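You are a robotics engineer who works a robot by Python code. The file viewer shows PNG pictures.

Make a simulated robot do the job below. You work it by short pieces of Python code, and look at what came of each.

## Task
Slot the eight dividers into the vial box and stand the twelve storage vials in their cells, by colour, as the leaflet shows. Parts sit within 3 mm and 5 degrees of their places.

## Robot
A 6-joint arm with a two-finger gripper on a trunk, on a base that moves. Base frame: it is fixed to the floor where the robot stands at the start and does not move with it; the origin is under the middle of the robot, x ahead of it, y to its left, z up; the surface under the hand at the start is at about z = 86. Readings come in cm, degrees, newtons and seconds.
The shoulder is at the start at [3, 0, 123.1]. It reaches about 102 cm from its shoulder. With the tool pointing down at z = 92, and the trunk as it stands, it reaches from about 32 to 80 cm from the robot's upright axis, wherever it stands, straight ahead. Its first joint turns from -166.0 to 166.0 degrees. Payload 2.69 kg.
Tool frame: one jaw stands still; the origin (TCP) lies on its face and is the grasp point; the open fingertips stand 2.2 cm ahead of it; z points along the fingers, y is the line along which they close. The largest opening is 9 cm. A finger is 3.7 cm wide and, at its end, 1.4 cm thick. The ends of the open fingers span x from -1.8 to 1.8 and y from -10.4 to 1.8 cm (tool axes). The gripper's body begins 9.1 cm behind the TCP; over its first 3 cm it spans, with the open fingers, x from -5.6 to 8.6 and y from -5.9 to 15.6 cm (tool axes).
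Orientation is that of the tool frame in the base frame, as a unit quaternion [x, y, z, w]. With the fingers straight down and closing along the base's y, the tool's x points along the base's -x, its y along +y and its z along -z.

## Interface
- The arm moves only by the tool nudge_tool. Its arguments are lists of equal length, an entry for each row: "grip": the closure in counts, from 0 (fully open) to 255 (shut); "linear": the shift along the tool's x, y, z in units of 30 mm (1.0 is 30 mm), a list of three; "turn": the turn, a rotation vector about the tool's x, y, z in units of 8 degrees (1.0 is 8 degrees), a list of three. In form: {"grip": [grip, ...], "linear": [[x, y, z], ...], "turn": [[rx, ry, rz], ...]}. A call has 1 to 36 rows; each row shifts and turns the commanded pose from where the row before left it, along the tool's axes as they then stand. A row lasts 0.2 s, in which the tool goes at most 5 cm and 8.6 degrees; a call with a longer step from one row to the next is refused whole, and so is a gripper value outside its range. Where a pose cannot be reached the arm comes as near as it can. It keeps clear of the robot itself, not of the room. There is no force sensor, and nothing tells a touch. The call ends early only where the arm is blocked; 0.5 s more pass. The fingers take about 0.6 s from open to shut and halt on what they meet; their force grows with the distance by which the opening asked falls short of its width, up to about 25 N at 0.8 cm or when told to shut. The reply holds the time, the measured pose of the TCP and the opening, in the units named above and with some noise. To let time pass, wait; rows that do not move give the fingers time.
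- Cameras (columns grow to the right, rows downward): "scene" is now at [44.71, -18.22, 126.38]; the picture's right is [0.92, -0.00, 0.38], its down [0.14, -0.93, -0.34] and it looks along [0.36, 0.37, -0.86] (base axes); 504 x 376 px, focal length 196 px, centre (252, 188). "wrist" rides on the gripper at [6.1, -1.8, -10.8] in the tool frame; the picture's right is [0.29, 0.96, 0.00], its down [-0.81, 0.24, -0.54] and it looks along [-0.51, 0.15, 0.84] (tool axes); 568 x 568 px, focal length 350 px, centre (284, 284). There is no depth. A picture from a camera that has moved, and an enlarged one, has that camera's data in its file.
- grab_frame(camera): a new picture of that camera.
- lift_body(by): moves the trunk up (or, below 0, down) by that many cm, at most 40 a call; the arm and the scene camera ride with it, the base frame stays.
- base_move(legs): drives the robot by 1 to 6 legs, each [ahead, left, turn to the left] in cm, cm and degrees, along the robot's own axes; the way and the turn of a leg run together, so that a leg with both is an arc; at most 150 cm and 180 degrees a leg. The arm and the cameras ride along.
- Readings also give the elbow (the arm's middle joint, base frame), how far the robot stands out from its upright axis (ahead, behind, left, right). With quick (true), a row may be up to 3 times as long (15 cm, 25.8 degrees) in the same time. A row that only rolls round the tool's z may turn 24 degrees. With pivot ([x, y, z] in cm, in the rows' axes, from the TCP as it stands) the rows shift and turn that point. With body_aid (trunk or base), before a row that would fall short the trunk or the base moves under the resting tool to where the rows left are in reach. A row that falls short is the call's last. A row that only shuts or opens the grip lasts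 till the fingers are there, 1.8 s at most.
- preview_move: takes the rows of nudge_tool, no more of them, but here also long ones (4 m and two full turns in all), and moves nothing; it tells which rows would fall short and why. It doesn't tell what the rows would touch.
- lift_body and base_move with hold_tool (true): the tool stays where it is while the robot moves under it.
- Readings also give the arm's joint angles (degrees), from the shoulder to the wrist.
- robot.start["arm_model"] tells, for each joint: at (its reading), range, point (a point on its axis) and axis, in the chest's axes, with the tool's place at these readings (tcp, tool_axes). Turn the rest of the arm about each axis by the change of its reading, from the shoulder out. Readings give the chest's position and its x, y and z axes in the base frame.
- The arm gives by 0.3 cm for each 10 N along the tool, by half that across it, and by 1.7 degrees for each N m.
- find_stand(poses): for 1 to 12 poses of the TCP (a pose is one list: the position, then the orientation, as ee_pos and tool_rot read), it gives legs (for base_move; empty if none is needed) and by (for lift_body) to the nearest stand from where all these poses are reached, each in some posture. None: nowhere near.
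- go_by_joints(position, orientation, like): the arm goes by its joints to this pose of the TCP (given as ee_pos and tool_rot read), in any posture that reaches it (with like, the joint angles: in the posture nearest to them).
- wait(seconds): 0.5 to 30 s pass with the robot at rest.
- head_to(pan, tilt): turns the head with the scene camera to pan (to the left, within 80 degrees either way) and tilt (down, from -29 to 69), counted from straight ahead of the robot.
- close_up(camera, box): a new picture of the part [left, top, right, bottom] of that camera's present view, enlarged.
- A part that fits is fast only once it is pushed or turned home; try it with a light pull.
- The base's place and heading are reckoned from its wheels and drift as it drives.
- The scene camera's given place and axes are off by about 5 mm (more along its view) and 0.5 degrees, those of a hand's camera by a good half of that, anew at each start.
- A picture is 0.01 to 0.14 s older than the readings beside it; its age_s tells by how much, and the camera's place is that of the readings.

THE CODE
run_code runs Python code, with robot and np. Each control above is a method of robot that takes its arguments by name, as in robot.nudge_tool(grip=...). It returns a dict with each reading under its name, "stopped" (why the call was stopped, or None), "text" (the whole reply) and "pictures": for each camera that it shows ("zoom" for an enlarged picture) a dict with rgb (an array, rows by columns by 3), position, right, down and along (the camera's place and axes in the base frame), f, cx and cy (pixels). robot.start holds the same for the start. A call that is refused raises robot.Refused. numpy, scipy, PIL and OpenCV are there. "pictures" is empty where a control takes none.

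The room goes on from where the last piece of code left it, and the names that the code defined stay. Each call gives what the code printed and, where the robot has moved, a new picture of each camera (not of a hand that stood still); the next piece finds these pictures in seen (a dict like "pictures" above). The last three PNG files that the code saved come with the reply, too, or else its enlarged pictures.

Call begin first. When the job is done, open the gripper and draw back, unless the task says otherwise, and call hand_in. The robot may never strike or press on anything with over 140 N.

Request:
begin()

```text
The code runs in /workdir/runs/start0.
clock: 0.0
ee_pos: [41.83, -32.86, 117.3]
tool_rot: [-0.001, 1.0, 0.001, -0.001]
width: 9.0
joint angles: [40.5, 20.2, 0.0, 105.3, 0.0, 54.4, -40.5]
elbow: [16.51, -11.38, 159.74]
trunk travel left (down, up): [-30.0, 24.0]
robot x, y, heading: [0.08, 0.39, 0.0]
stands out: [48.8, 27.0, 27.0, 43.7]
chest position: [0.33, -0.17, 123.12]
chest axes: [[1.0, 0.0, -0.0022], [0.0, 1.0, 0.0016], [0.0022, -0.0016, 1.0]]
head pan, tilt: [-22.6, -21.4]
at 0 s; pictures: scene, wrist
```

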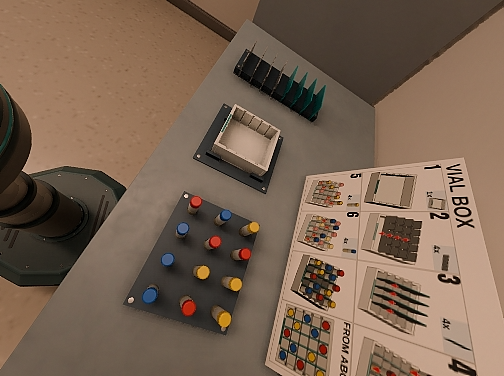

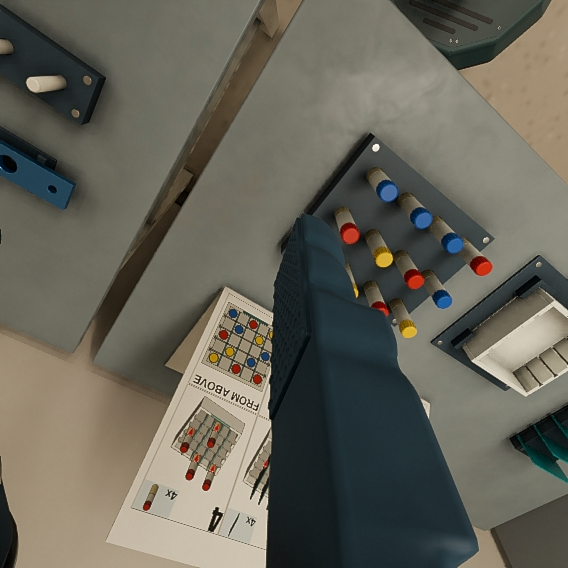

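```python
print(robot.start.keys())
print(robot.start['arm_model'])
for k,v in robot.start['pictures'].items():
    print(k,{a:b for a,b in v.items() if a!='rgb'})
from PIL import Image
r=robot.close_up(camera='scene',box=[260,150,504,376])
print(r['text'])
Image.fromarray(r['pictures']['zoom']['rgb']).save('a.png')
r=robot.close_up(camera='scene',box=[180,30,340,200])
Image.fromarray(r['pictures']['zoom']['rgb']).save('b.png')
r=robot.close_up(camera='wrist',box=[100,280,300,568])
Image.fromarray(r['pictures']['zoom']['rgb']).save('c.png')
print({a:b for a,b in r['pictures']['zoom'].items() if a!='rgb'}, r['pictures']['zoom']['rgb'].shape)
```

```text
dict_keys(['stopped', 'text', 'clock', 'ee_pos', 'tool_rot', 'width', 'joint angles', 'elbow', 'trunk travel left (down, up)', 'robot x, y, heading', 'stands out', 'chest position', 'chest axes', 'head pan, tilt', 'pictures', 'arm_model'])
{'at': [40.46, 20.23, 0.0, 105.33, 0.02, 54.36, -40.47], 'range': [[-164.0, 164.0], [-84.0, 118.0], [0.0, 0.0], [2.0, 147.0], [-164.0, 164.0], [-115.0, 115.0], [-172.0, 172.0]], 'point': [[2.77, 0.17, -17.24], [2.73, 0.19, 0.07], [5.9, -2.52, 11.5], [16.14, -11.26, 36.81], [25.32, -19.08, 33.09], [41.11, -32.54, 18.34], [41.13, -32.56, 11.34]], 'axis': [[0.0022, -0.0016, -1.0], [0.6489, 0.7609, 0.0002], [0.0, 0.0, 0.0], [0.6489, 0.7609, 0.0002], [0.6202, -0.5288, -0.5794], [0.649, 0.7608, 0.0005], [0.0033, -0.0022, -1.0]], 'slides': [False, False, False, False, False, False, False], 'tcp': [41.18, -32.6, -5.46], 'tool_axes': [[-1.0, -0.0001, -0.0033], [-0.0001, 1.0, -0.0022], [0.0033, -0.0022, -1.0]]}
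scene {'position': array([ 44.71, -18.22, 126.38]), 'right': array([ 9.238e-01, -3.000e-04,  3.830e-01]), 'down': array([ 0.14  , -0.9305, -0.3385]), 'along': array([ 0.3564,  0.3663, -0.8595]), 'f': 196.4, 'cx': 252.0, 'cy': 188.0, 'age_s': 0.117}
wrist {'position': array([ 35.71, -34.73, 128.08]), 'right': array([-0.2887,  0.9575,  0.0016]), 'down': array([0.8083, 0.2428, 0.5365]), 'along': array([ 0.5133,  0.1562, -0.8439]), 'f': 349.8, 'cx': 284.0, 'cy': 284.0, 'age_s': 0.127}
1.66 times; it has an f, cx and cy of its own
{'position': array([ 35.71, -34.73, 128.08]), 'right': array([-0.2887,  0.9575,  0.0016]), 'down': array([0.8083, 0.2428, 0.5365]), 'along': array([ 0.5133,  0.1562, -0.8439]), 'f': 690.0, 'cx': 449.7, 'cy': 7.9, 'age_s': 0.127} (568, 568, 3)
at 0 s; pictures: a.png, b.png, c.png
```

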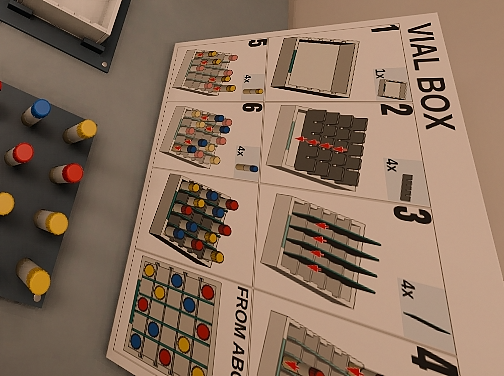

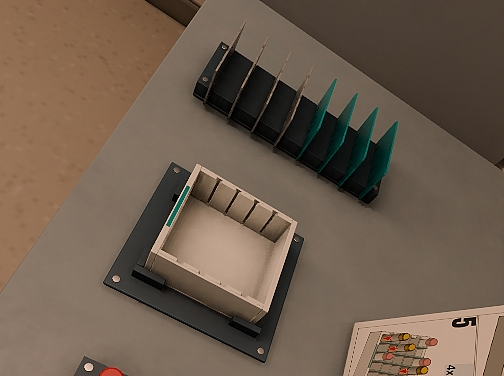

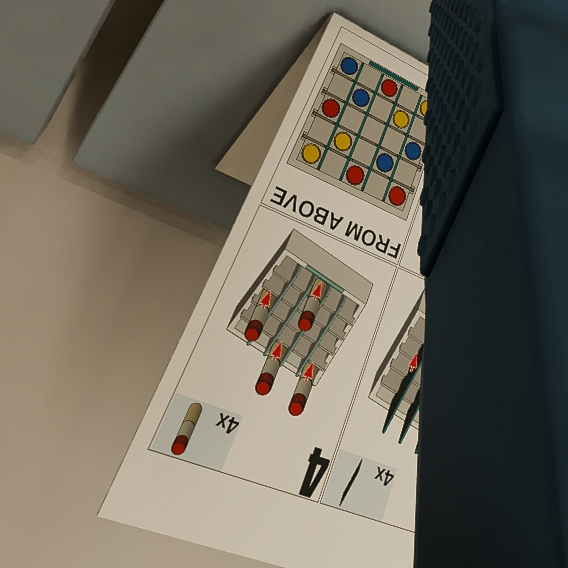

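```python
import cv2
from scipy.spatial.transform import Rotation as Rot
def save(p,name,scale=1):
    im=Image.fromarray(p['rgb'] if isinstance(p,dict) else p)
    if scale!=1: im=im.resize((int(im.width*scale),int(im.height*scale)),Image.LANCZOS)
    im.save(name)
def cu(cam,box,name=None,scale=1):
    r=robot.close_up(camera=cam,box=box); p=r['pictures']['zoom']
    if name: save(p,name,scale)
    return p
p=cu('scene',[340,155,480,265]); save(np.rot90(p['rgb']).copy(),'a.png',2)
p=cu('scene',[285,165,375,255]); save(np.rot90(p['rgb']).copy(),'b.png',2)
p=cu('scene',[265,290,365,376]); save(np.rot90(p['rgb']).copy(),'c.png',2)
```

```text
at 0 s; pictures: a.png, b.png, c.png
```

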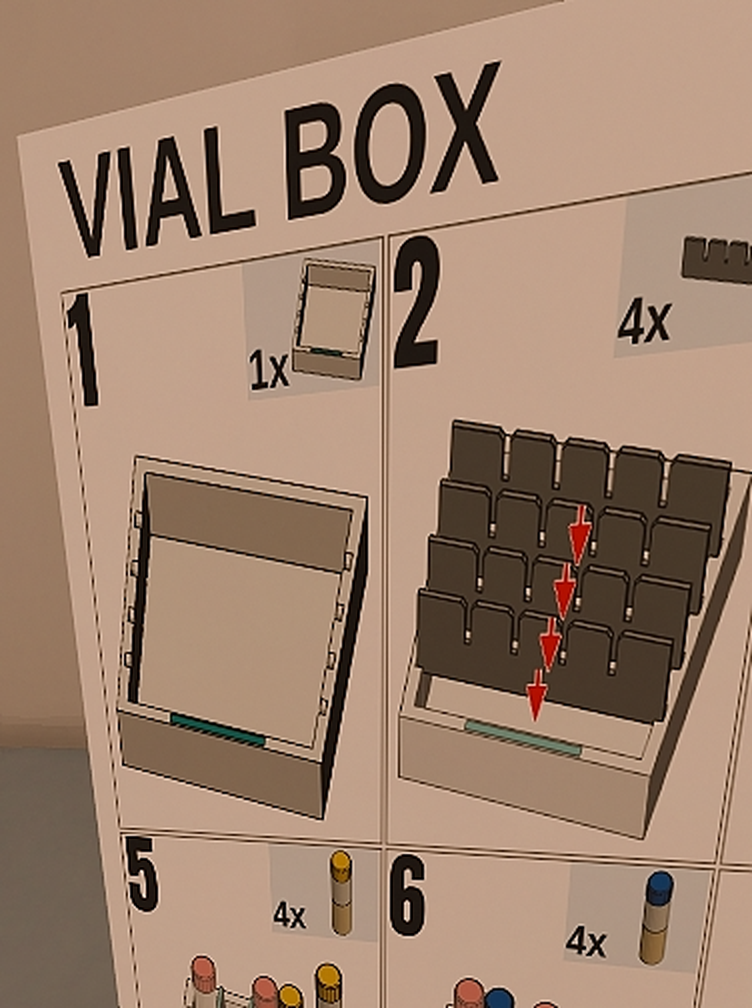

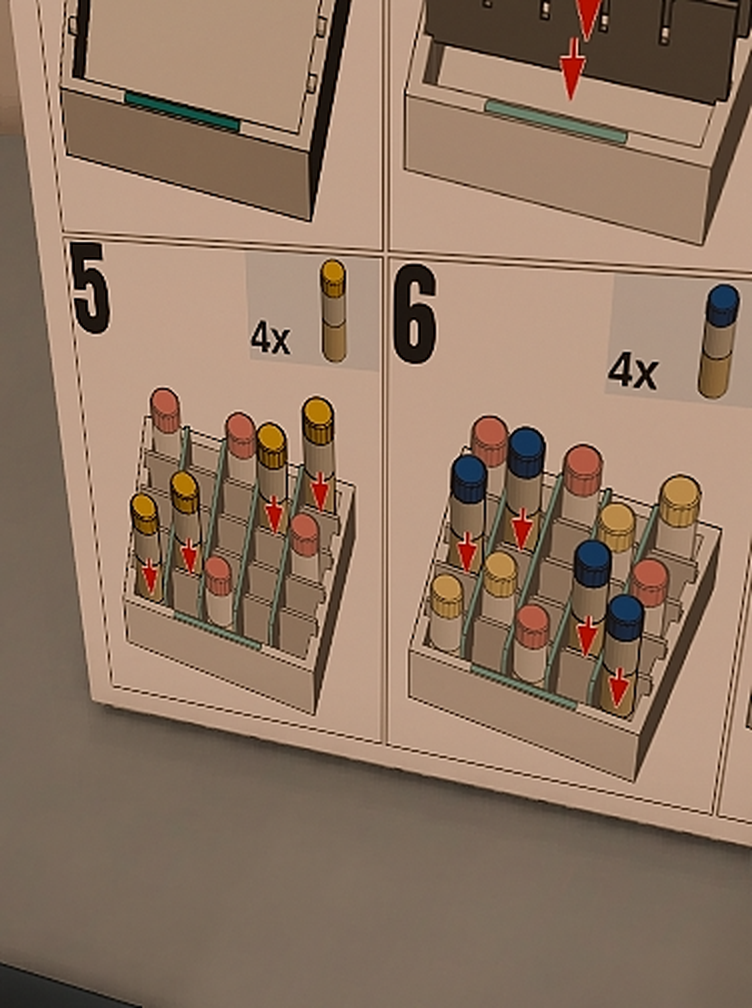

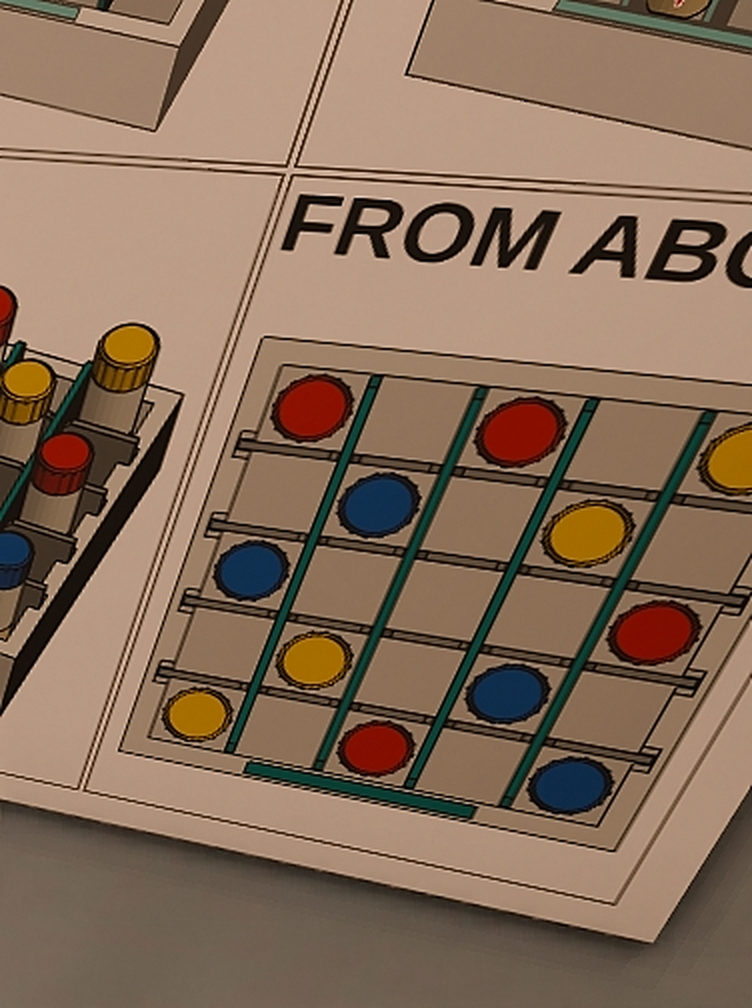

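```python
p=cu('scene',[345,255,475,355]); save(np.rot90(p['rgb']).copy(),'a.png',2)
p=cu('scene',[230,35,335,125],'b.png',2)
p=cu('scene',[185,95,295,200],'c.png',2)
```

```text
at 0 s; pictures: a.png, b.png, c.png
```

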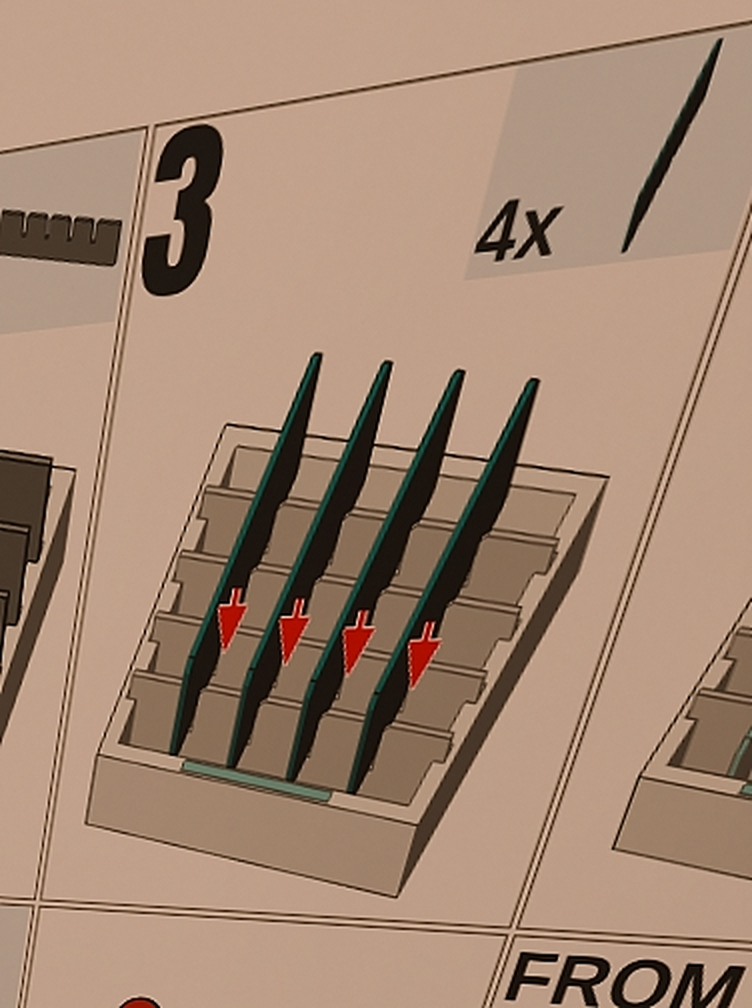

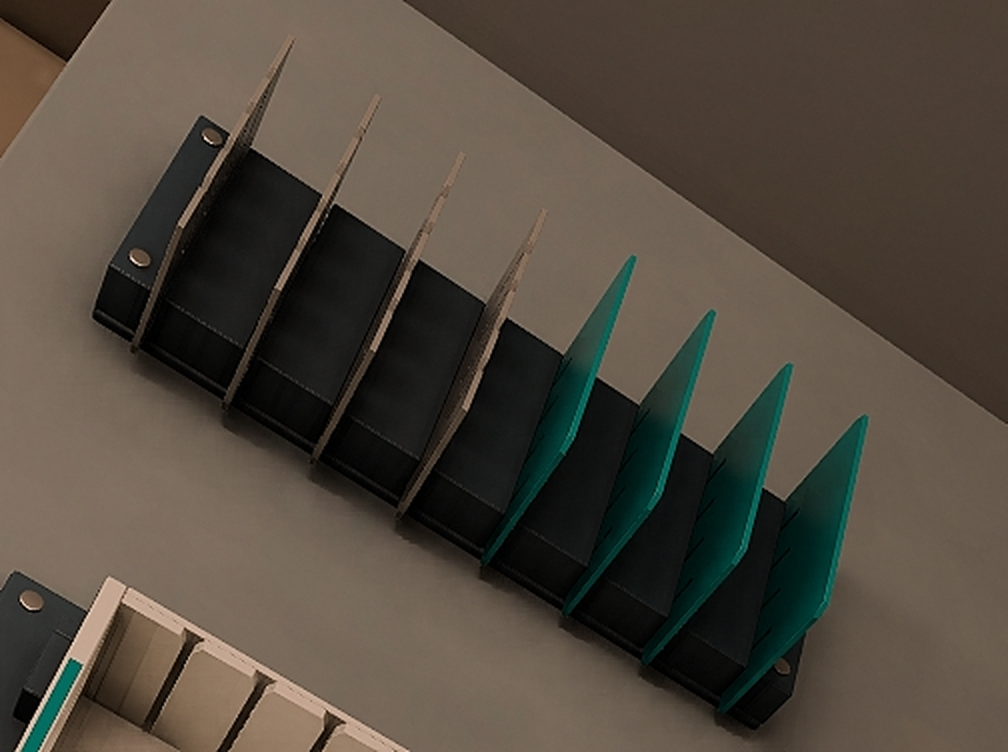

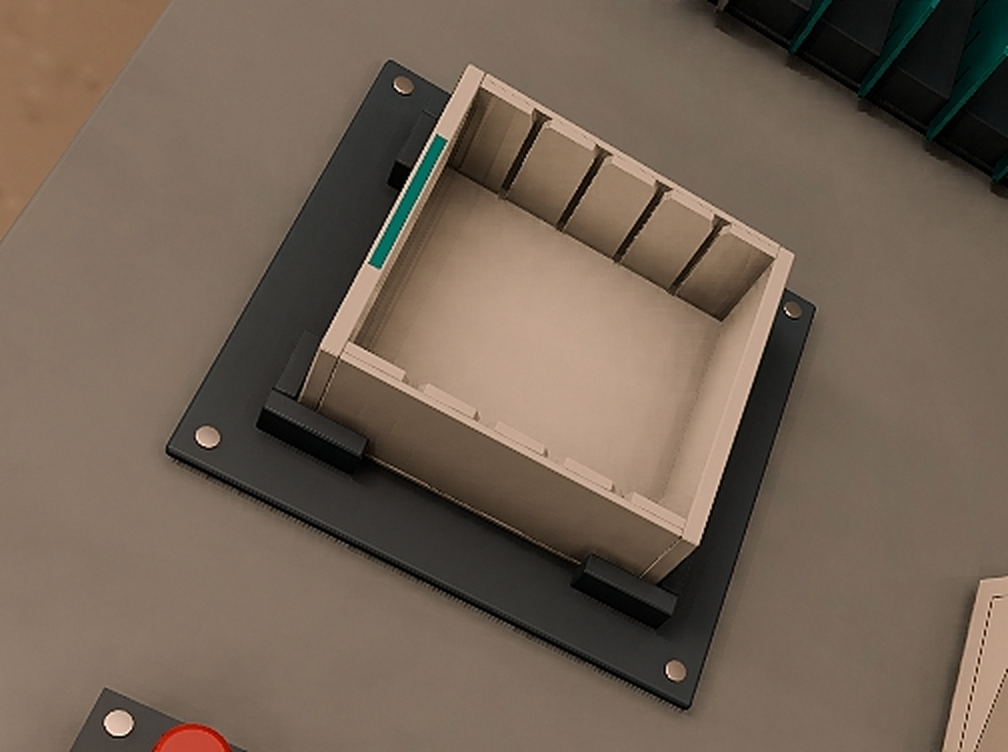

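```python
def ray(p,u,v):
    d=p['along']+p['right']*(u-p['cx'])/p['f']+p['down']*(v-p['cy'])/p['f']
    return np.array(p['position'],float), d/np.linalg.norm(d)
def hit(p,u,v,z):
    o,d=ray(p,u,v); return o+d*(z-o[2])/d[2]
def proj(p,X):
    X=np.atleast_2d(X)-p['position']; 
    M=np.linalg.inv(np.array([p['right'],p['down'],p['along']]).T)
    c=X@M.T
    return np.c_[p['cx']+p['f']*c[:,0]/c[:,2], p['cy']+p['f']*c[:,1]/c[:,2]]
def tri(obs):
    A=np.zeros((3,3));b=np.zeros(3)
    for p,u,v in obs:
        o,d=ray(p,u,v); M=np.eye(3)-np.outer(d,d); A+=M; b+=M@o
    X=np.linalg.solve(A,b)
    return X,[np.round(proj(p,X)[0]-[u,v],1) for p,u,v in obs]
np.set_printoptions(precision=2,suppress=True,linewidth=150)
S0=robot.start['pictures']['scene'];W0=robot.start['pictures']['wrist']
pc=p
for n,(u,v) in dict(a=(472,66),b=(793,253),c=(698,545),d=(322,349)).items(): print(n,hit(pc,u/2,v/2,91.5))
for n,(u,v) in dict(a=(402,85),b=(792,310),c=(675,670),d=(207,436)).items(): print('screw',n,hit(pc,u/2,v/2,86.6))
print('vial red',tri([(S0,195,202),(W0,482,266)]))
print('vial blue',tri([(S0,149,296),(W0,388,191)]))
print('vial y',tri([(S0,254,228),(W0,408,329)]))
print('screw',tri([(S0,130,300),(W0,376,148)]))
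print('screw',tri([(S0,186,195),(W0,485,240)]))
for u,v in [(235,70),(246,49),(326,85),(312,121),(301,175),(463,158),(264,370),(245,19),(375,106),(0,370)]: print(u,v,hit(S0,u,v,86))
```

```text
a [54.94 17.41 91.5 ]
b [66.91 13.43 91.5 ]
c [62.79  1.22 91.5 ]
d [50.77  5.25 91.5 ]
screw a [53.75 20.52 86.6 ]
screw b [69.81 15.08 86.6 ]
screw c [64.31 -0.94 86.6 ]
screw d [48.3   4.49 86.6 ]
vial red (array([47.67, -8.6 , 94.78]), [array([-1. , -0.7]), array([-1.6,  1. ])])
vial blue (array([ 43.21, -21.88,  94.16]), [array([-1.4, -0.7]), array([-1.7,  1.5])])
vial y (array([ 58.02, -12.12,  94.8 ]), [array([-0.9, -0.4]), array([-0.9,  1. ])])
screw (array([ 40.51, -22.98,  88.38]), [array([-1. , -0.5]), array([-1.3,  1.2])])
screw (array([46.48, -5.58, 88.68]), [array([-0.7, -0.5]), array([-1.3,  0.8])])
235 70 [55.98 35.99 86.  ]
246 49 [59.36 47.3  86.  ]
326 85 [92.1  45.93 86.  ]
312 121 [82.76 25.81 86.  ]
301 175 [76.16  5.08 86.  ]
463 158 [179.96  33.55  86.  ]
264 370 [ 63.77 -35.64  86.  ]
245 19 [58.8  62.77 86.  ]
375 106 [118.71  45.49  86.  ]
0 370 [ 27.75 -30.24  86.  ]
at 0 s; pictures: none, as the robot has not moved
```

```python
import time,datetime
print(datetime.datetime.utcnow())
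for i in range(5):
    r=robot.grab_frame(camera='wrist')
    print(r.keys() if i==0 else '', r.get('ee_pos'), r.get('tool_rot'), r['pictures']['wrist']['position'], r['pictures']['wrist']['along'].tolist())
print(r['text'])
for i in range(4):
    r=robot.wait(seconds=0.5)
    print(r['ee_pos'], r['tool_rot'], r['joint angles'], r['chest position'])
print(r['text'])
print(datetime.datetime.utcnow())
```

```text
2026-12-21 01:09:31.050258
dict_keys(['stopped', 'text', 'taken', 'pictures']) None None [ 35.71 -34.73 128.08] [0.5133, 0.1562, -0.8439]
 None None [ 35.71 -34.73 128.08] [0.5133, 0.1562, -0.8439]
 None None [ 35.71 -34.73 128.08] [0.5133, 0.1562, -0.8439]
 None None [ 35.71 -34.73 128.08] [0.5133, 0.1562, -0.8439]
 None None [ 35.71 -34.73 128.08] [0.5133, 0.1562, -0.8439]
taken
[41.86, -32.88, 117.26] [-0.001, 1.0, 0.001, -0.001] [40.5, 20.3, 0.0, 105.2, 0.0, 54.4, -40.5] [0.33, -0.17, 123.12]
[41.86, -32.88, 117.25] [-0.001, 1.0, 0.001, -0.001] [40.5, 20.3, 0.0, 105.2, 0.0, 54.4, -40.5] [0.33, -0.17, 123.12]
[41.86, -32.88, 117.25] [-0.001, 1.0, 0.001, -0.001] [40.5, 20.3, 0.0, 105.2, 0.0, 54.4, -40.5] [0.33, -0.17, 123.12]
[41.86, -32.88, 117.26] [-0.001, 1.0, 0.001, -0.001] [40.5, 20.3, 0.0, 105.2, 0.0, 54.4, -40.5] [0.33, -0.17, 123.12]
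clock: 2.0
ee_pos: [41.86, -32.88, 117.26]
tool_rot: [-0.001, 1.0, 0.001, -0.001]
width: 9.0
joint angles: [40.5, 20.3, 0.0, 105.2, 0.0, 54.4, -40.5]
elbow: [16.75, -11.58, 159.65]
trunk travel left (down, up): [-30.0, 24.0]
robot x, y, heading: [0.08, 0.39, 0.0]
stands out: [48.8, 27.0, 27.0, 43.7]
chest position: [0.33, -0.17, 123.12]
chest axes: [[1.0, 0.0, -0.0022], [0.0, 1.0, 0.0015], [0.0022, -0.0015, 1.0]]
head pan, tilt: [-22.6, -21.4]
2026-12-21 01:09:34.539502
at 2 s; pictures: scene, wrist
```

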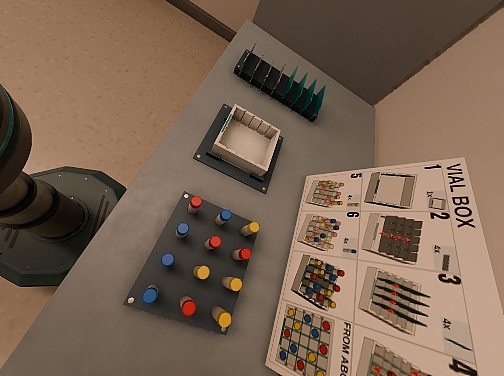

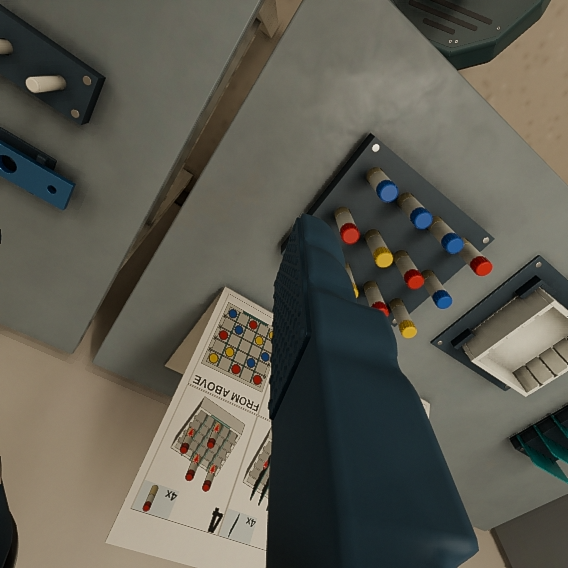

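```python
r=robot.head_to(pan=-12.6,tilt=-21.4)
print(r['text'])
s=robot.grab_frame(camera='scene')['pictures']['scene']
print({a:b for a,b in s.items() if a!='rgb'})
```

```text
clock: 3.2
ee_pos: [41.86, -32.88, 117.25]
tool_rot: [-0.001, 1.0, 0.001, -0.001]
width: 9.0
joint angles: [40.5, 20.3, 0.0, 105.2, 0.0, 54.4, -40.5]
elbow: [16.75, -11.58, 159.65]
trunk travel left (down, up): [-30.0, 24.0]
robot x, y, heading: [0.08, 0.39, 0.0]
stands out: [47.9, 27.0, 27.0, 43.7]
chest position: [0.33, -0.17, 123.12]
chest axes: [[1.0, 0.0, -0.0022], [0.0, 1.0, 0.0015], [0.0022, -0.0015, 1.0]]
head pan, tilt: [-12.6, -21.4]
{'position': array([ 43.44, -18.25, 125.94]), 'right': array([ 0.98, -0.  ,  0.22]), 'down': array([ 0.08, -0.93, -0.36]), 'along': array([ 0.2 ,  0.37, -0.91]), 'f': 196.4, 'cx': 252.0, 'cy': 188.0, 'age_s': 0.102}
at 3 s; pictures: scene, wrist
```

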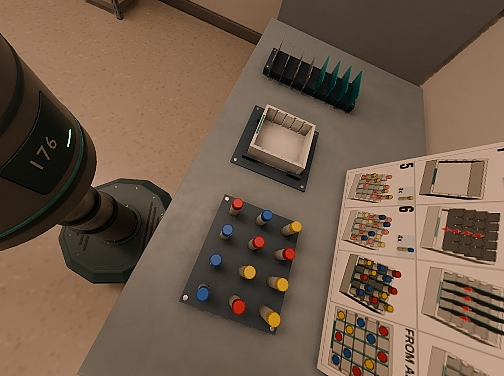

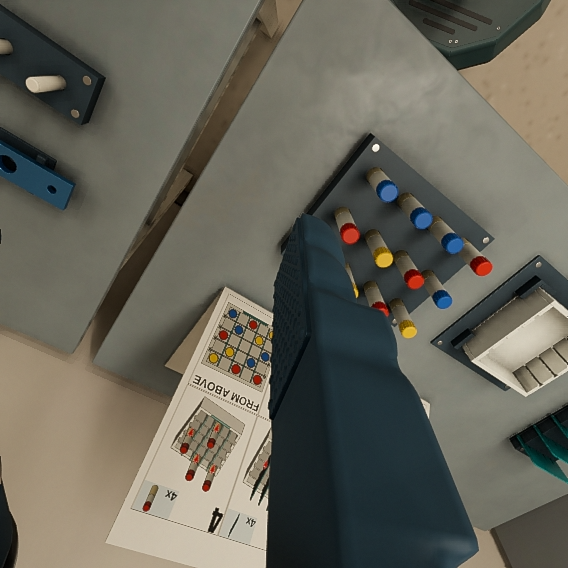

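```python
G={'grip':0}
def state(r=None):
    if r is None: r=robot.wait(seconds=0.5)
    G['r']=r; G['p']=np.array(r['ee_pos'],float); G['R']=Rot.from_quat(r['tool_rot']).as_matrix(); G['w']=r['width']
    return r
def Rdown(yaw):
    # yaw: turn about base z of the start orientation (tool x=-X, y=+Y)
    return Rot.from_euler('z',yaw,degrees=True).as_matrix()@np.diag([-1.,1,-1])
def rows_to(p0,R0,p1,R1,step=3.0,astep=7.0):
    rv=Rot.from_matrix(R0.T@R1).as_rotvec()
    n=int(max(1,np.ceil(np.linalg.norm(p1-p0)/step),np.ceil(np.degrees(np.linalg.norm(rv))/astep)))
    lin=[];turn=[];R=R0.copy()
    for i in range(n):
        lin.append((R.T@(p1-p0)/n/3.0).tolist()); turn.append((np.degrees(rv)/n/8).tolist())
        R=R@Rot.from_rotvec(rv/n).as_matrix()
    return lin,turn
state()
lin,turn=rows_to(G['p'],G['R'],G['p']+[0,6,0],G['R'])
r=robot.nudge_tool(grip=[0]*len(lin),linear=lin,turn=turn)
print(r['text']); state(r)
for k,v in r['pictures'].items(): print(k,{a:b for a,b in v.items() if a!='rgb'})
```

```text
clock: 5.2
ee_pos: [41.71, -26.82, 117.51]
tool_rot: [-0.001, 1.0, 0.001, -0.001]
width: 9.0
joint angles: [34.8, 15.5, 0.0, 111.9, 0.0, 52.6, -34.8]
elbow: [14.91, -8.17, 161.38]
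joints allow a turn about the tool's z of: [200.0, -130.0]
trunk travel left (down, up): [-30.0, 24.0]
robot x, y, heading: [0.08, 0.39, 0.0]
stands out: [47.9, 27.0, 27.0, 37.5]
chest position: [0.31, -0.12, 123.12]
chest axes: [[1.0, 0.0, -0.0021], [0.0, 1.0, 0.0012], [0.0021, -0.0012, 1.0]]
head pan, tilt: [-12.6, -21.4]
at 5 s; pictures: scene, wrist
```

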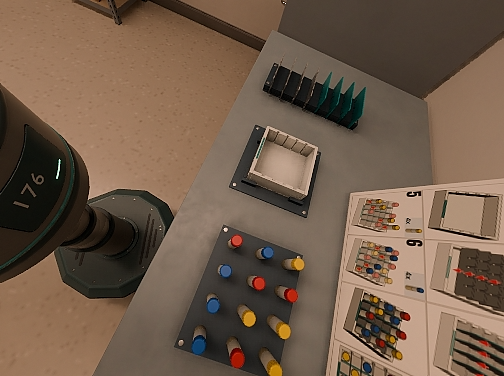

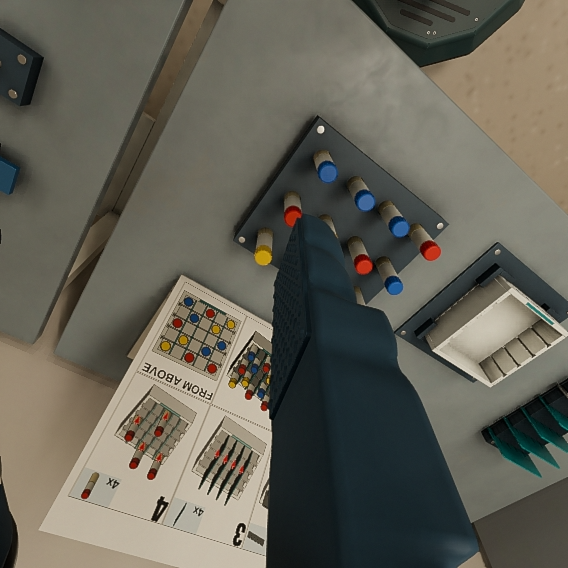

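```python
def grab(cam): 
    p=robot.grab_frame(camera=cam)['pictures'][cam]; return p
def intool(p):
    R=G['R'];return dict(pos=R.T@(p['position']-G['p']),right=R.T@p['right'],down=R.T@p['down'],along=R.T@p['along'])
print(intool(grab('scene')),intool(grab('wrist')))
r=robot.head_to(pan=0,tilt=45); state(r)
s=grab('scene'); print(intool(s)); save(s,'a.png',2)
print(r['text'])
```

```text
{'pos': array([-1.67, 14.75, -8.75]), 'right': array([-0.98, -0.  , -0.22]), 'down': array([-0.08, -0.93,  0.36]), 'along': array([-0.2 ,  0.36,  0.91])} {'pos': array([  6.1,  -1.8, -11. ]), 'right': array([0.29, 0.96, 0.  ]), 'down': array([-0.81,  0.24, -0.54]), 'along': array([-0.51,  0.15,  0.84])}
{'pos': array([ 0.05,  4.16, -7.99]), 'right': array([-1., -0.,  0.]), 'down': array([ 0.  , -0.71, -0.71]), 'along': array([ 0.  , -0.71,  0.71])}
clock: 7.0
ee_pos: [41.73, -26.83, 117.48]
tool_rot: [-0.001, 1.0, 0.001, -0.001]
width: 9.0
joint angles: [34.8, 15.5, 0.0, 111.9, 0.0, 52.6, -34.8]
elbow: [14.91, -8.17, 161.38]
trunk travel left (down, up): [-30.0, 24.0]
robot x, y, heading: [0.08, 0.39, 0.0]
stands out: [47.9, 27.0, 27.0, 37.5]
chest position: [0.32, -0.13, 123.12]
chest axes: [[1.0, 0.0, -0.0021], [0.0, 1.0, 0.0012], [0.0021, -0.0012, 1.0]]
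head pan, tilt: [0.0, 45.0]
at 7 s; pictures: scene, wrist, a.png
```

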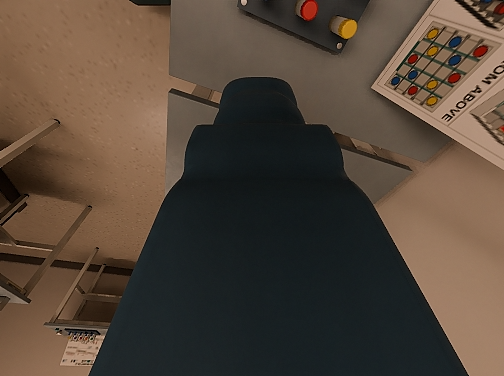

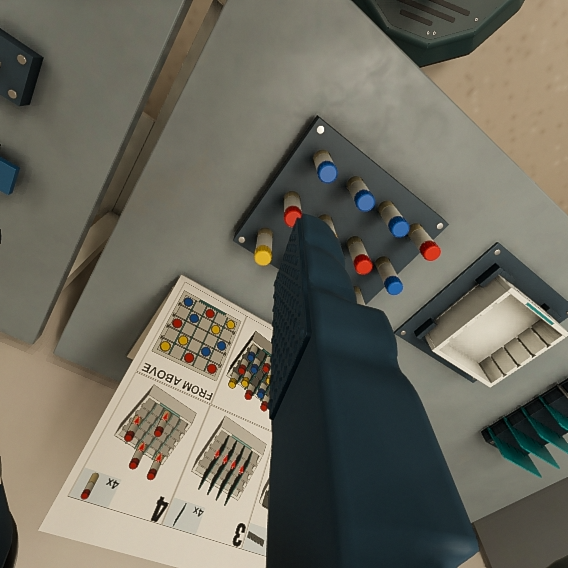

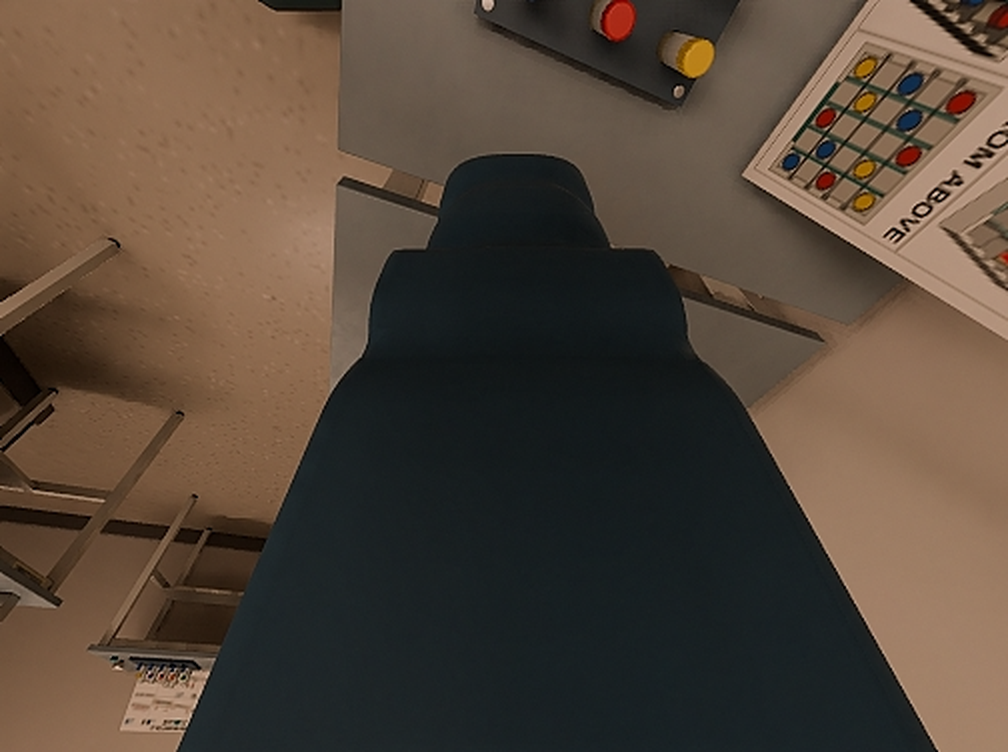

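```python
def nudge(lin,turn,grip=None):
    g=G['grip'] if grip is None else grip
    G['grip']=g
    for i in range(0,len(lin),36):
        r=robot.nudge_tool(grip=[g]*len(lin[i:i+36]),linear=lin[i:i+36],turn=turn[i:i+36])
        state(r)
        if r['stopped']: print('STOPPED',r['stopped']); break
    return r
def err(p,R):
    return np.array(p)-G['p'], np.degrees(Rot.from_matrix(R@G['R'].T).as_rotvec())
def goto(p,R,step=3.0,it=3,tol=0.03,atol=0.15,verbose=False):
    p=np.array(p,float)
    for k in range(it+1):
        lin,turn=rows_to(G['p'],G['R'],p,R,step)
        r=nudge(lin,turn)
        e,a=err(p,R)
        if verbose: print(k,e,a)
        if r['stopped']: return False
        if np.linalg.norm(e)<tol and np.linalg.norm(a)<atol: break
    return True
state(robot.head_to(pan=0,tilt=15))
goto([57,5,112],Rdown(-18.8),verbose=True)
print(G['r']['text'])
state();print(G['p'])
print(intool(grab('scene')),intool(grab('wrist')))
```

```text
0 [-0.15  0.02  0.01] [ 0.26  0.19 -0.04]
1 [0.03 0.05 0.1 ] [-0.26 -0.19  0.09]
2 [ 0.01 -0.1  -0.13] [ 0.34 -0.06 -0.04]
3 [0.08 0.14 0.15] [-0.21  0.15  0.07]
clock: 13.6
ee_pos: [56.92, 4.86, 111.85]
tool_rot: [0.164, 0.987, 0.002, 0.001]
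width: 9.0
joint angles: [-5.1, 28.0, 0.0, 102.4, 0.2, 49.3, 23.8]
elbow: [25.33, 1.73, 157.26]
joints allow a turn about the tool's z of: [140.0, -190.0]
trunk travel left (down, up): [-30.0, 24.0]
robot x, y, heading: [0.08, 0.39, 0.0]
stands out: [64.8, 27.0, 27.0, 27.0]
chest position: [0.39, 0.02, 123.14]
chest axes: [[1.0, 0.0, -0.0031], [0.0, 1.0, -0.0001], [0.0031, 0.0001, 1.0]]
head pan, tilt: [0.0, 15.1]
[ 56.92   4.88 111.86]
{'pos': array([ 0.02,  8.97, -6.54]), 'right': array([-1., -0.,  0.]), 'down': array([ 0.  , -0.97, -0.26]), 'along': array([ 0.  , -0.26,  0.97])} {'pos': array([  6.15,  -1.74, -10.72]), 'right': array([0.29, 0.96, 0.  ]), 'down': array([-0.81,  0.24, -0.54]), 'along': array([-0.51,  0.15,  0.84])}
at 14 s; pictures: scene, wrist
```

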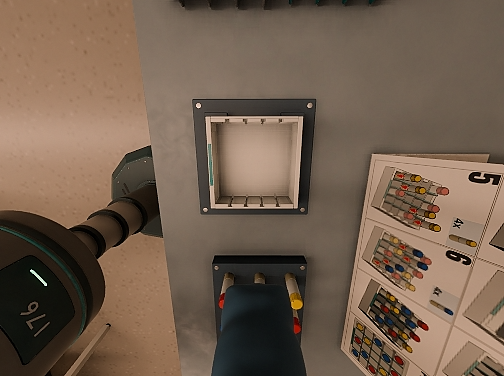

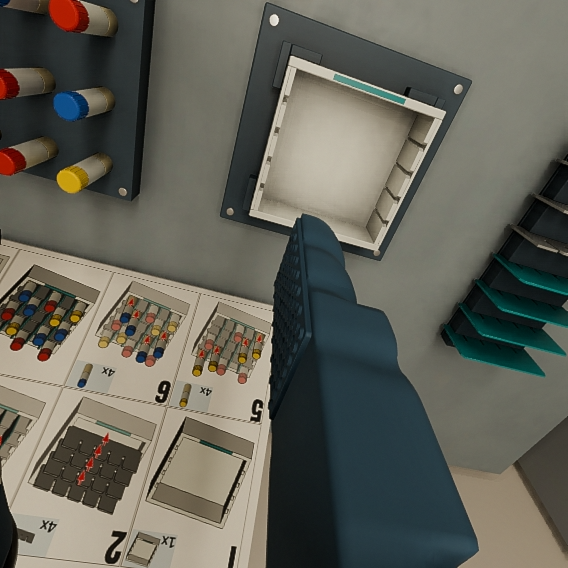

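```python
from scipy import ndimage as ndi
def blob(p,u,v,rad,bright=True):
    g=p['rgb'].astype(float).mean(2)
    u0,v0=int(round(u)),int(round(v))
    w=g[max(0,v0-rad):v0+rad+1,max(0,u0-rad):u0+rad+1]
    lo=np.percentile(w,30);hi=w.max()
    m=ndi.gaussian_filter(w,0.7)>(lo+ (hi-lo)*0.4)
    lab,n=ndi.label(m)
    if n==0: return None
    cs=ndi.center_of_mass(m,lab,range(1,n+1)); sz=ndi.sum(m,lab,range(1,n+1))
    k=np.argmin([np.hypot(c[0]-(v-max(0,v0-rad)),c[1]-(u-max(0,u0-rad)))+(100 if s<6 else 0) for c,s in zip(cs,sz)])
    mm=ndi.binary_dilation(lab==k+1,iterations=2)
    top=np.median(w[lab==k+1])
    wt=np.clip((w-lo)/(top-lo)*1.4-0.2,0,1)*mm
    c=ndi.center_of_mass(wt)
    return np.array([c[1]+max(0,u0-rad)+0.5,c[0]+max(0,v0-rad)+0.5])
np.set_printoptions(precision=3)
def show():
    w=grab('wrist'); print(G['p'],np.degrees(Rot.from_matrix(G['R']@Rdown(-18.8).T).as_rotvec()),'| cam',w['position'],w['along'],'|',blob(w,274,20,12),blob(w,230,211,12),blob(w,458,90,12))
for d in [[0,0,0],[0,0,0],[0,0,0],[0.1,0,0],[0.1,0,0],[-0.1,0,0],[-0.1,0,0],[0,0.1,0],[0,-0.1,0],[0,0,0]]:
    nudge([list(np.array(d)/3)],[[0,0,0]]); print(d,end=' ');show()
for i in range(3):
    state(robot.wait(seconds=1)); show()
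```

```text
[0, 0, 0] [ 56.92   4.88 111.86] [ 0.207 -0.15   0.045] | cam [ 50.51   5.17 122.56] [ 0.538 -0.017 -0.842] | [274.228  20.067] [230.161 211.556] [458.275  89.164]
[0, 0, 0] [ 56.92   4.88 111.86] [ 0.207 -0.15   0.045] | cam [ 50.51   5.17 122.56] [ 0.538 -0.017 -0.842] | [274.216  20.07 ] [230.146 211.543] [458.268  89.171]
[0, 0, 0] [ 56.92   4.88 111.86] [ 0.207 -0.15   0.045] | cam [ 50.51   5.17 122.56] [ 0.538 -0.017 -0.842] | [274.219  20.074] [230.157 211.544] [458.262  89.18 ]
[0.1, 0, 0] [ 56.92   4.88 111.86] [ 0.207 -0.15   0.045] | cam [ 50.51   5.17 122.56] [ 0.538 -0.017 -0.842] | [274.221  20.075] [230.158 211.542] [458.265  89.179]
[0.1, 0, 0] [ 56.85   4.89 111.75] [ 0.207 -0.15   0.045] | cam [ 50.38   5.32 122.52] [ 0.539 -0.017 -0.842] | [272.785  21.9  ] [229.151 212.789] [456.835  90.781]
[-0.1, 0, 0] [ 56.86   4.87 111.73] [ 0.207 -0.15   0.045] | cam [ 50.39   5.3  122.51] [ 0.538 -0.017 -0.843] | [272.676  22.503] [229.073 213.203] [456.563  91.253]
[-0.1, 0, 0] [ 56.8    4.85 111.65] [ 0.207 -0.15   0.045] | cam [ 50.36   5.13 122.55] [ 0.539 -0.017 -0.842] | [273.449  22.178] [229.544 213.035] [457.338  90.998]
[0, 0.1, 0] [ 56.82   4.9  111.61] [ 0.207 -0.15   0.045] | cam [ 50.39   5.18 122.52] [ 0.539 -0.017 -0.842] | [273.703  21.244] [229.716 212.536] [458.003  90.188]
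[0, -0.1, 0] [ 56.82   4.88 111.69] [ 0.207 -0.15   0.045] | cam [ 50.38   5.15 122.6 ] [ 0.539 -0.017 -0.842] | [273.428  20.799] [229.373 212.45 ] [457.802  90.009]
[0, 0, 0] [ 56.83   4.87 111.69] [ 0.207 -0.15   0.045] | cam [ 50.39   5.15 122.6 ] [ 0.539 -0.017 -0.842] | [273.672  20.746] [229.737 212.261] [457.84   89.788]
[ 56.83   4.87 111.69] [ 0.207 -0.15   0.045] | cam [ 50.39   5.15 122.59] [ 0.539 -0.017 -0.842] | [273.667  20.789] [229.707 212.28 ] [457.836  89.862]
[ 56.83   4.87 111.69] [ 0.207 -0.15   0.045] | cam [ 50.39   5.15 122.6 ] [ 0.539 -0.017 -0.842] | [273.665  20.783] [229.702 212.281] [457.825  89.842]
[ 56.83   4.87 111.69] [ 0.207 -0.15   0.045] | cam [ 50.39   5.15 122.59] [ 0.539 -0.017 -0.842] | [273.677  20.811] [229.702 212.274] [457.845  89.895]
at 21 s; pictures: scene, wrist
```

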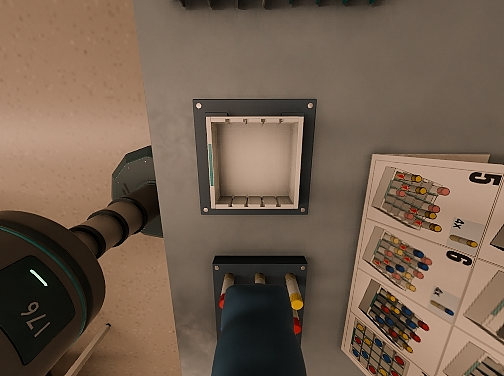

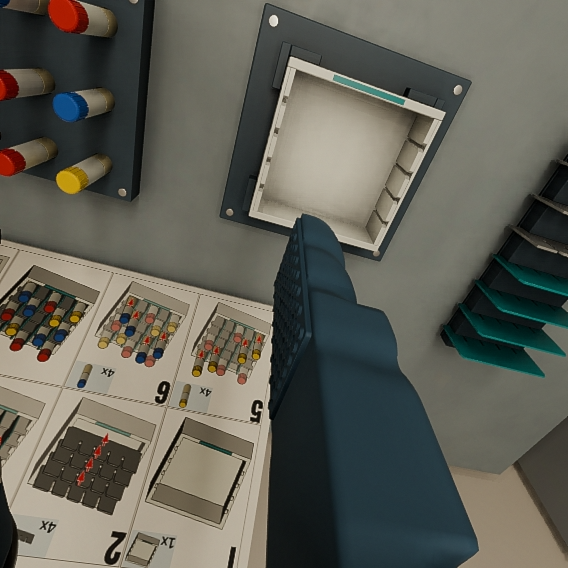

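```python
p1=cu('scene',[185,95,325,220],'a.png',2)
p2=cu('scene',[205,105,285,150],'b.png',2)
p3=cu('wrist',[340,100,460,260],'c.png',2)
print(p1['f'],p2['f'],p3['f'],p2['cx'],p2['cy'])
```

```text
590.8 1237.4 1241.9 296.1 569.1
at 21 s; pictures: a.png, b.png, c.png
```

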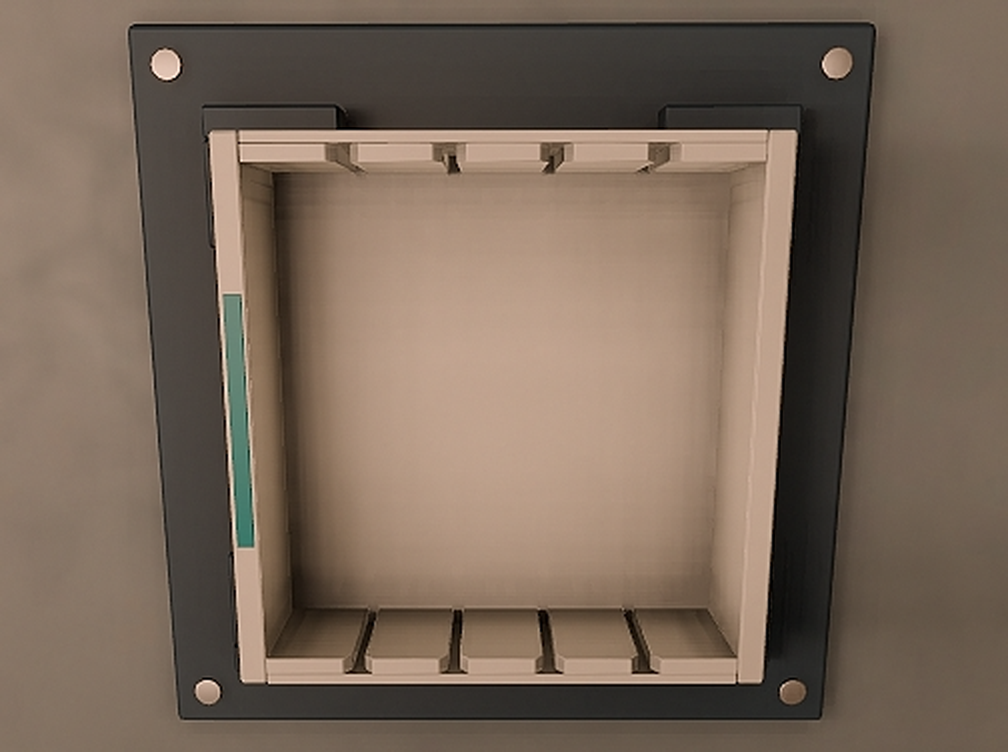

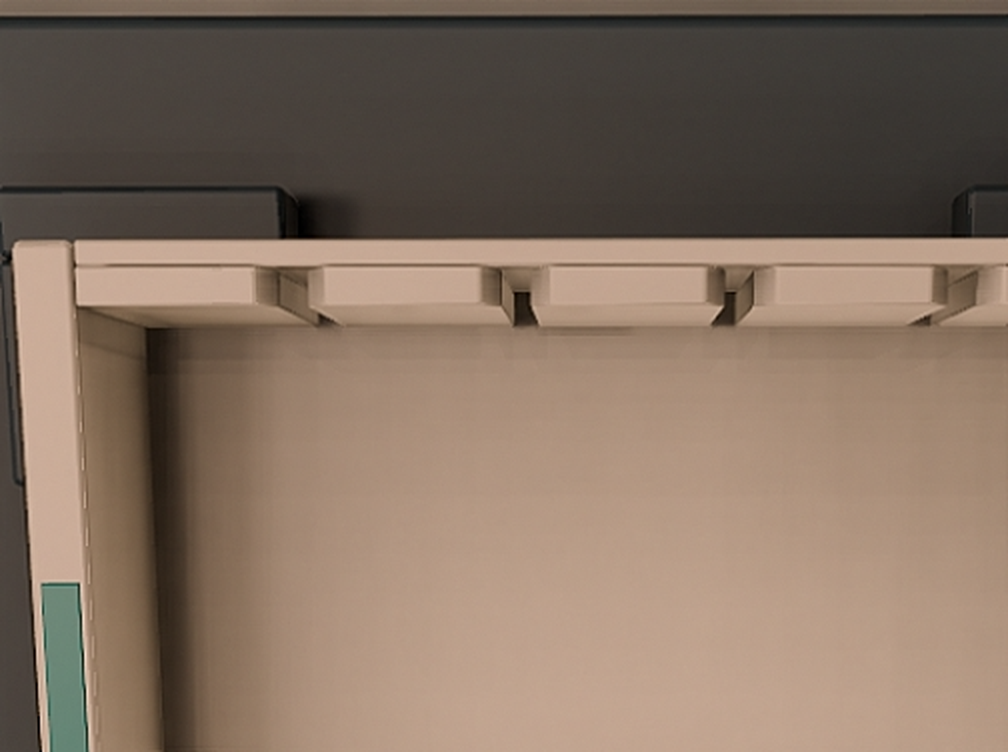

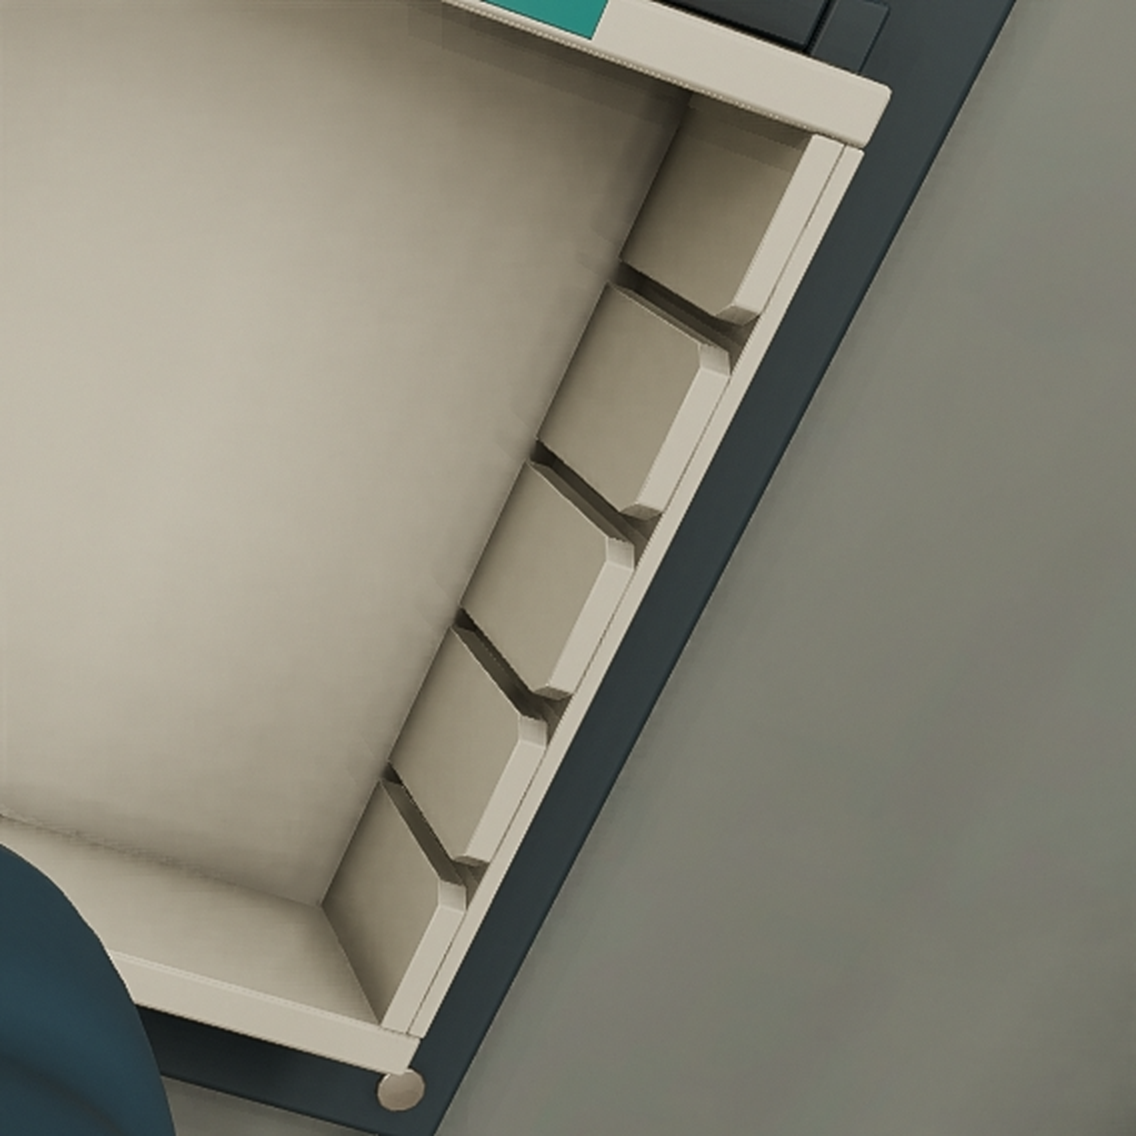

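```python
V=[]
def view(tag=''):
    d=dict(tag=tag,wrist=grab('wrist'),scene=grab('scene'),p=G['p'].copy(),R=G['R'].copy()); V.append(d); return d
view('box0')
A0=-18.8
def Rz(a): return Rot.from_euler('z',a,degrees=True).as_matrix()
def B(u,v,z): return Rz(A0)@np.array([u,v,z],float)
def toW(X): return np.asarray(X)@Rz(A0)
print(toW(G['p']))
goto(B(60,42,110),Rdown(A0),it=0)
d=view('rack0'); save(d['scene'],'a.png',2); save(d['wrist'],'b.png',2)
print(G['r']['text'])
```

```text
[ 52.229  22.925 111.69 ]
clock: 22.9
ee_pos: [70.54, 20.38, 109.97]
tool_rot: [0.163, 0.987, 0.001, 0.001]
width: 9.0
joint angles: [-16.9, 51.3, 0.0, 62.3, 0.0, 66.1, 35.7]
elbow: [35.49, 9.81, 145.46]
joints allow a turn about the tool's z of: [130.0, -200.0]
trunk travel left (down, up): [-30.0, 24.0]
robot x, y, heading: [0.08, 0.39, 0.0]
stands out: [78.5, 27.0, 33.1, 27.0]
chest position: [0.44, 0.28, 123.08]
chest axes: [[1.0, 0.0, -0.0038], [0.0, 1.0, -0.0009], [0.0038, 0.0009, 1.0]]
head pan, tilt: [0.0, 15.1]
at 23 s; pictures: scene, wrist, a.png, b.png
```

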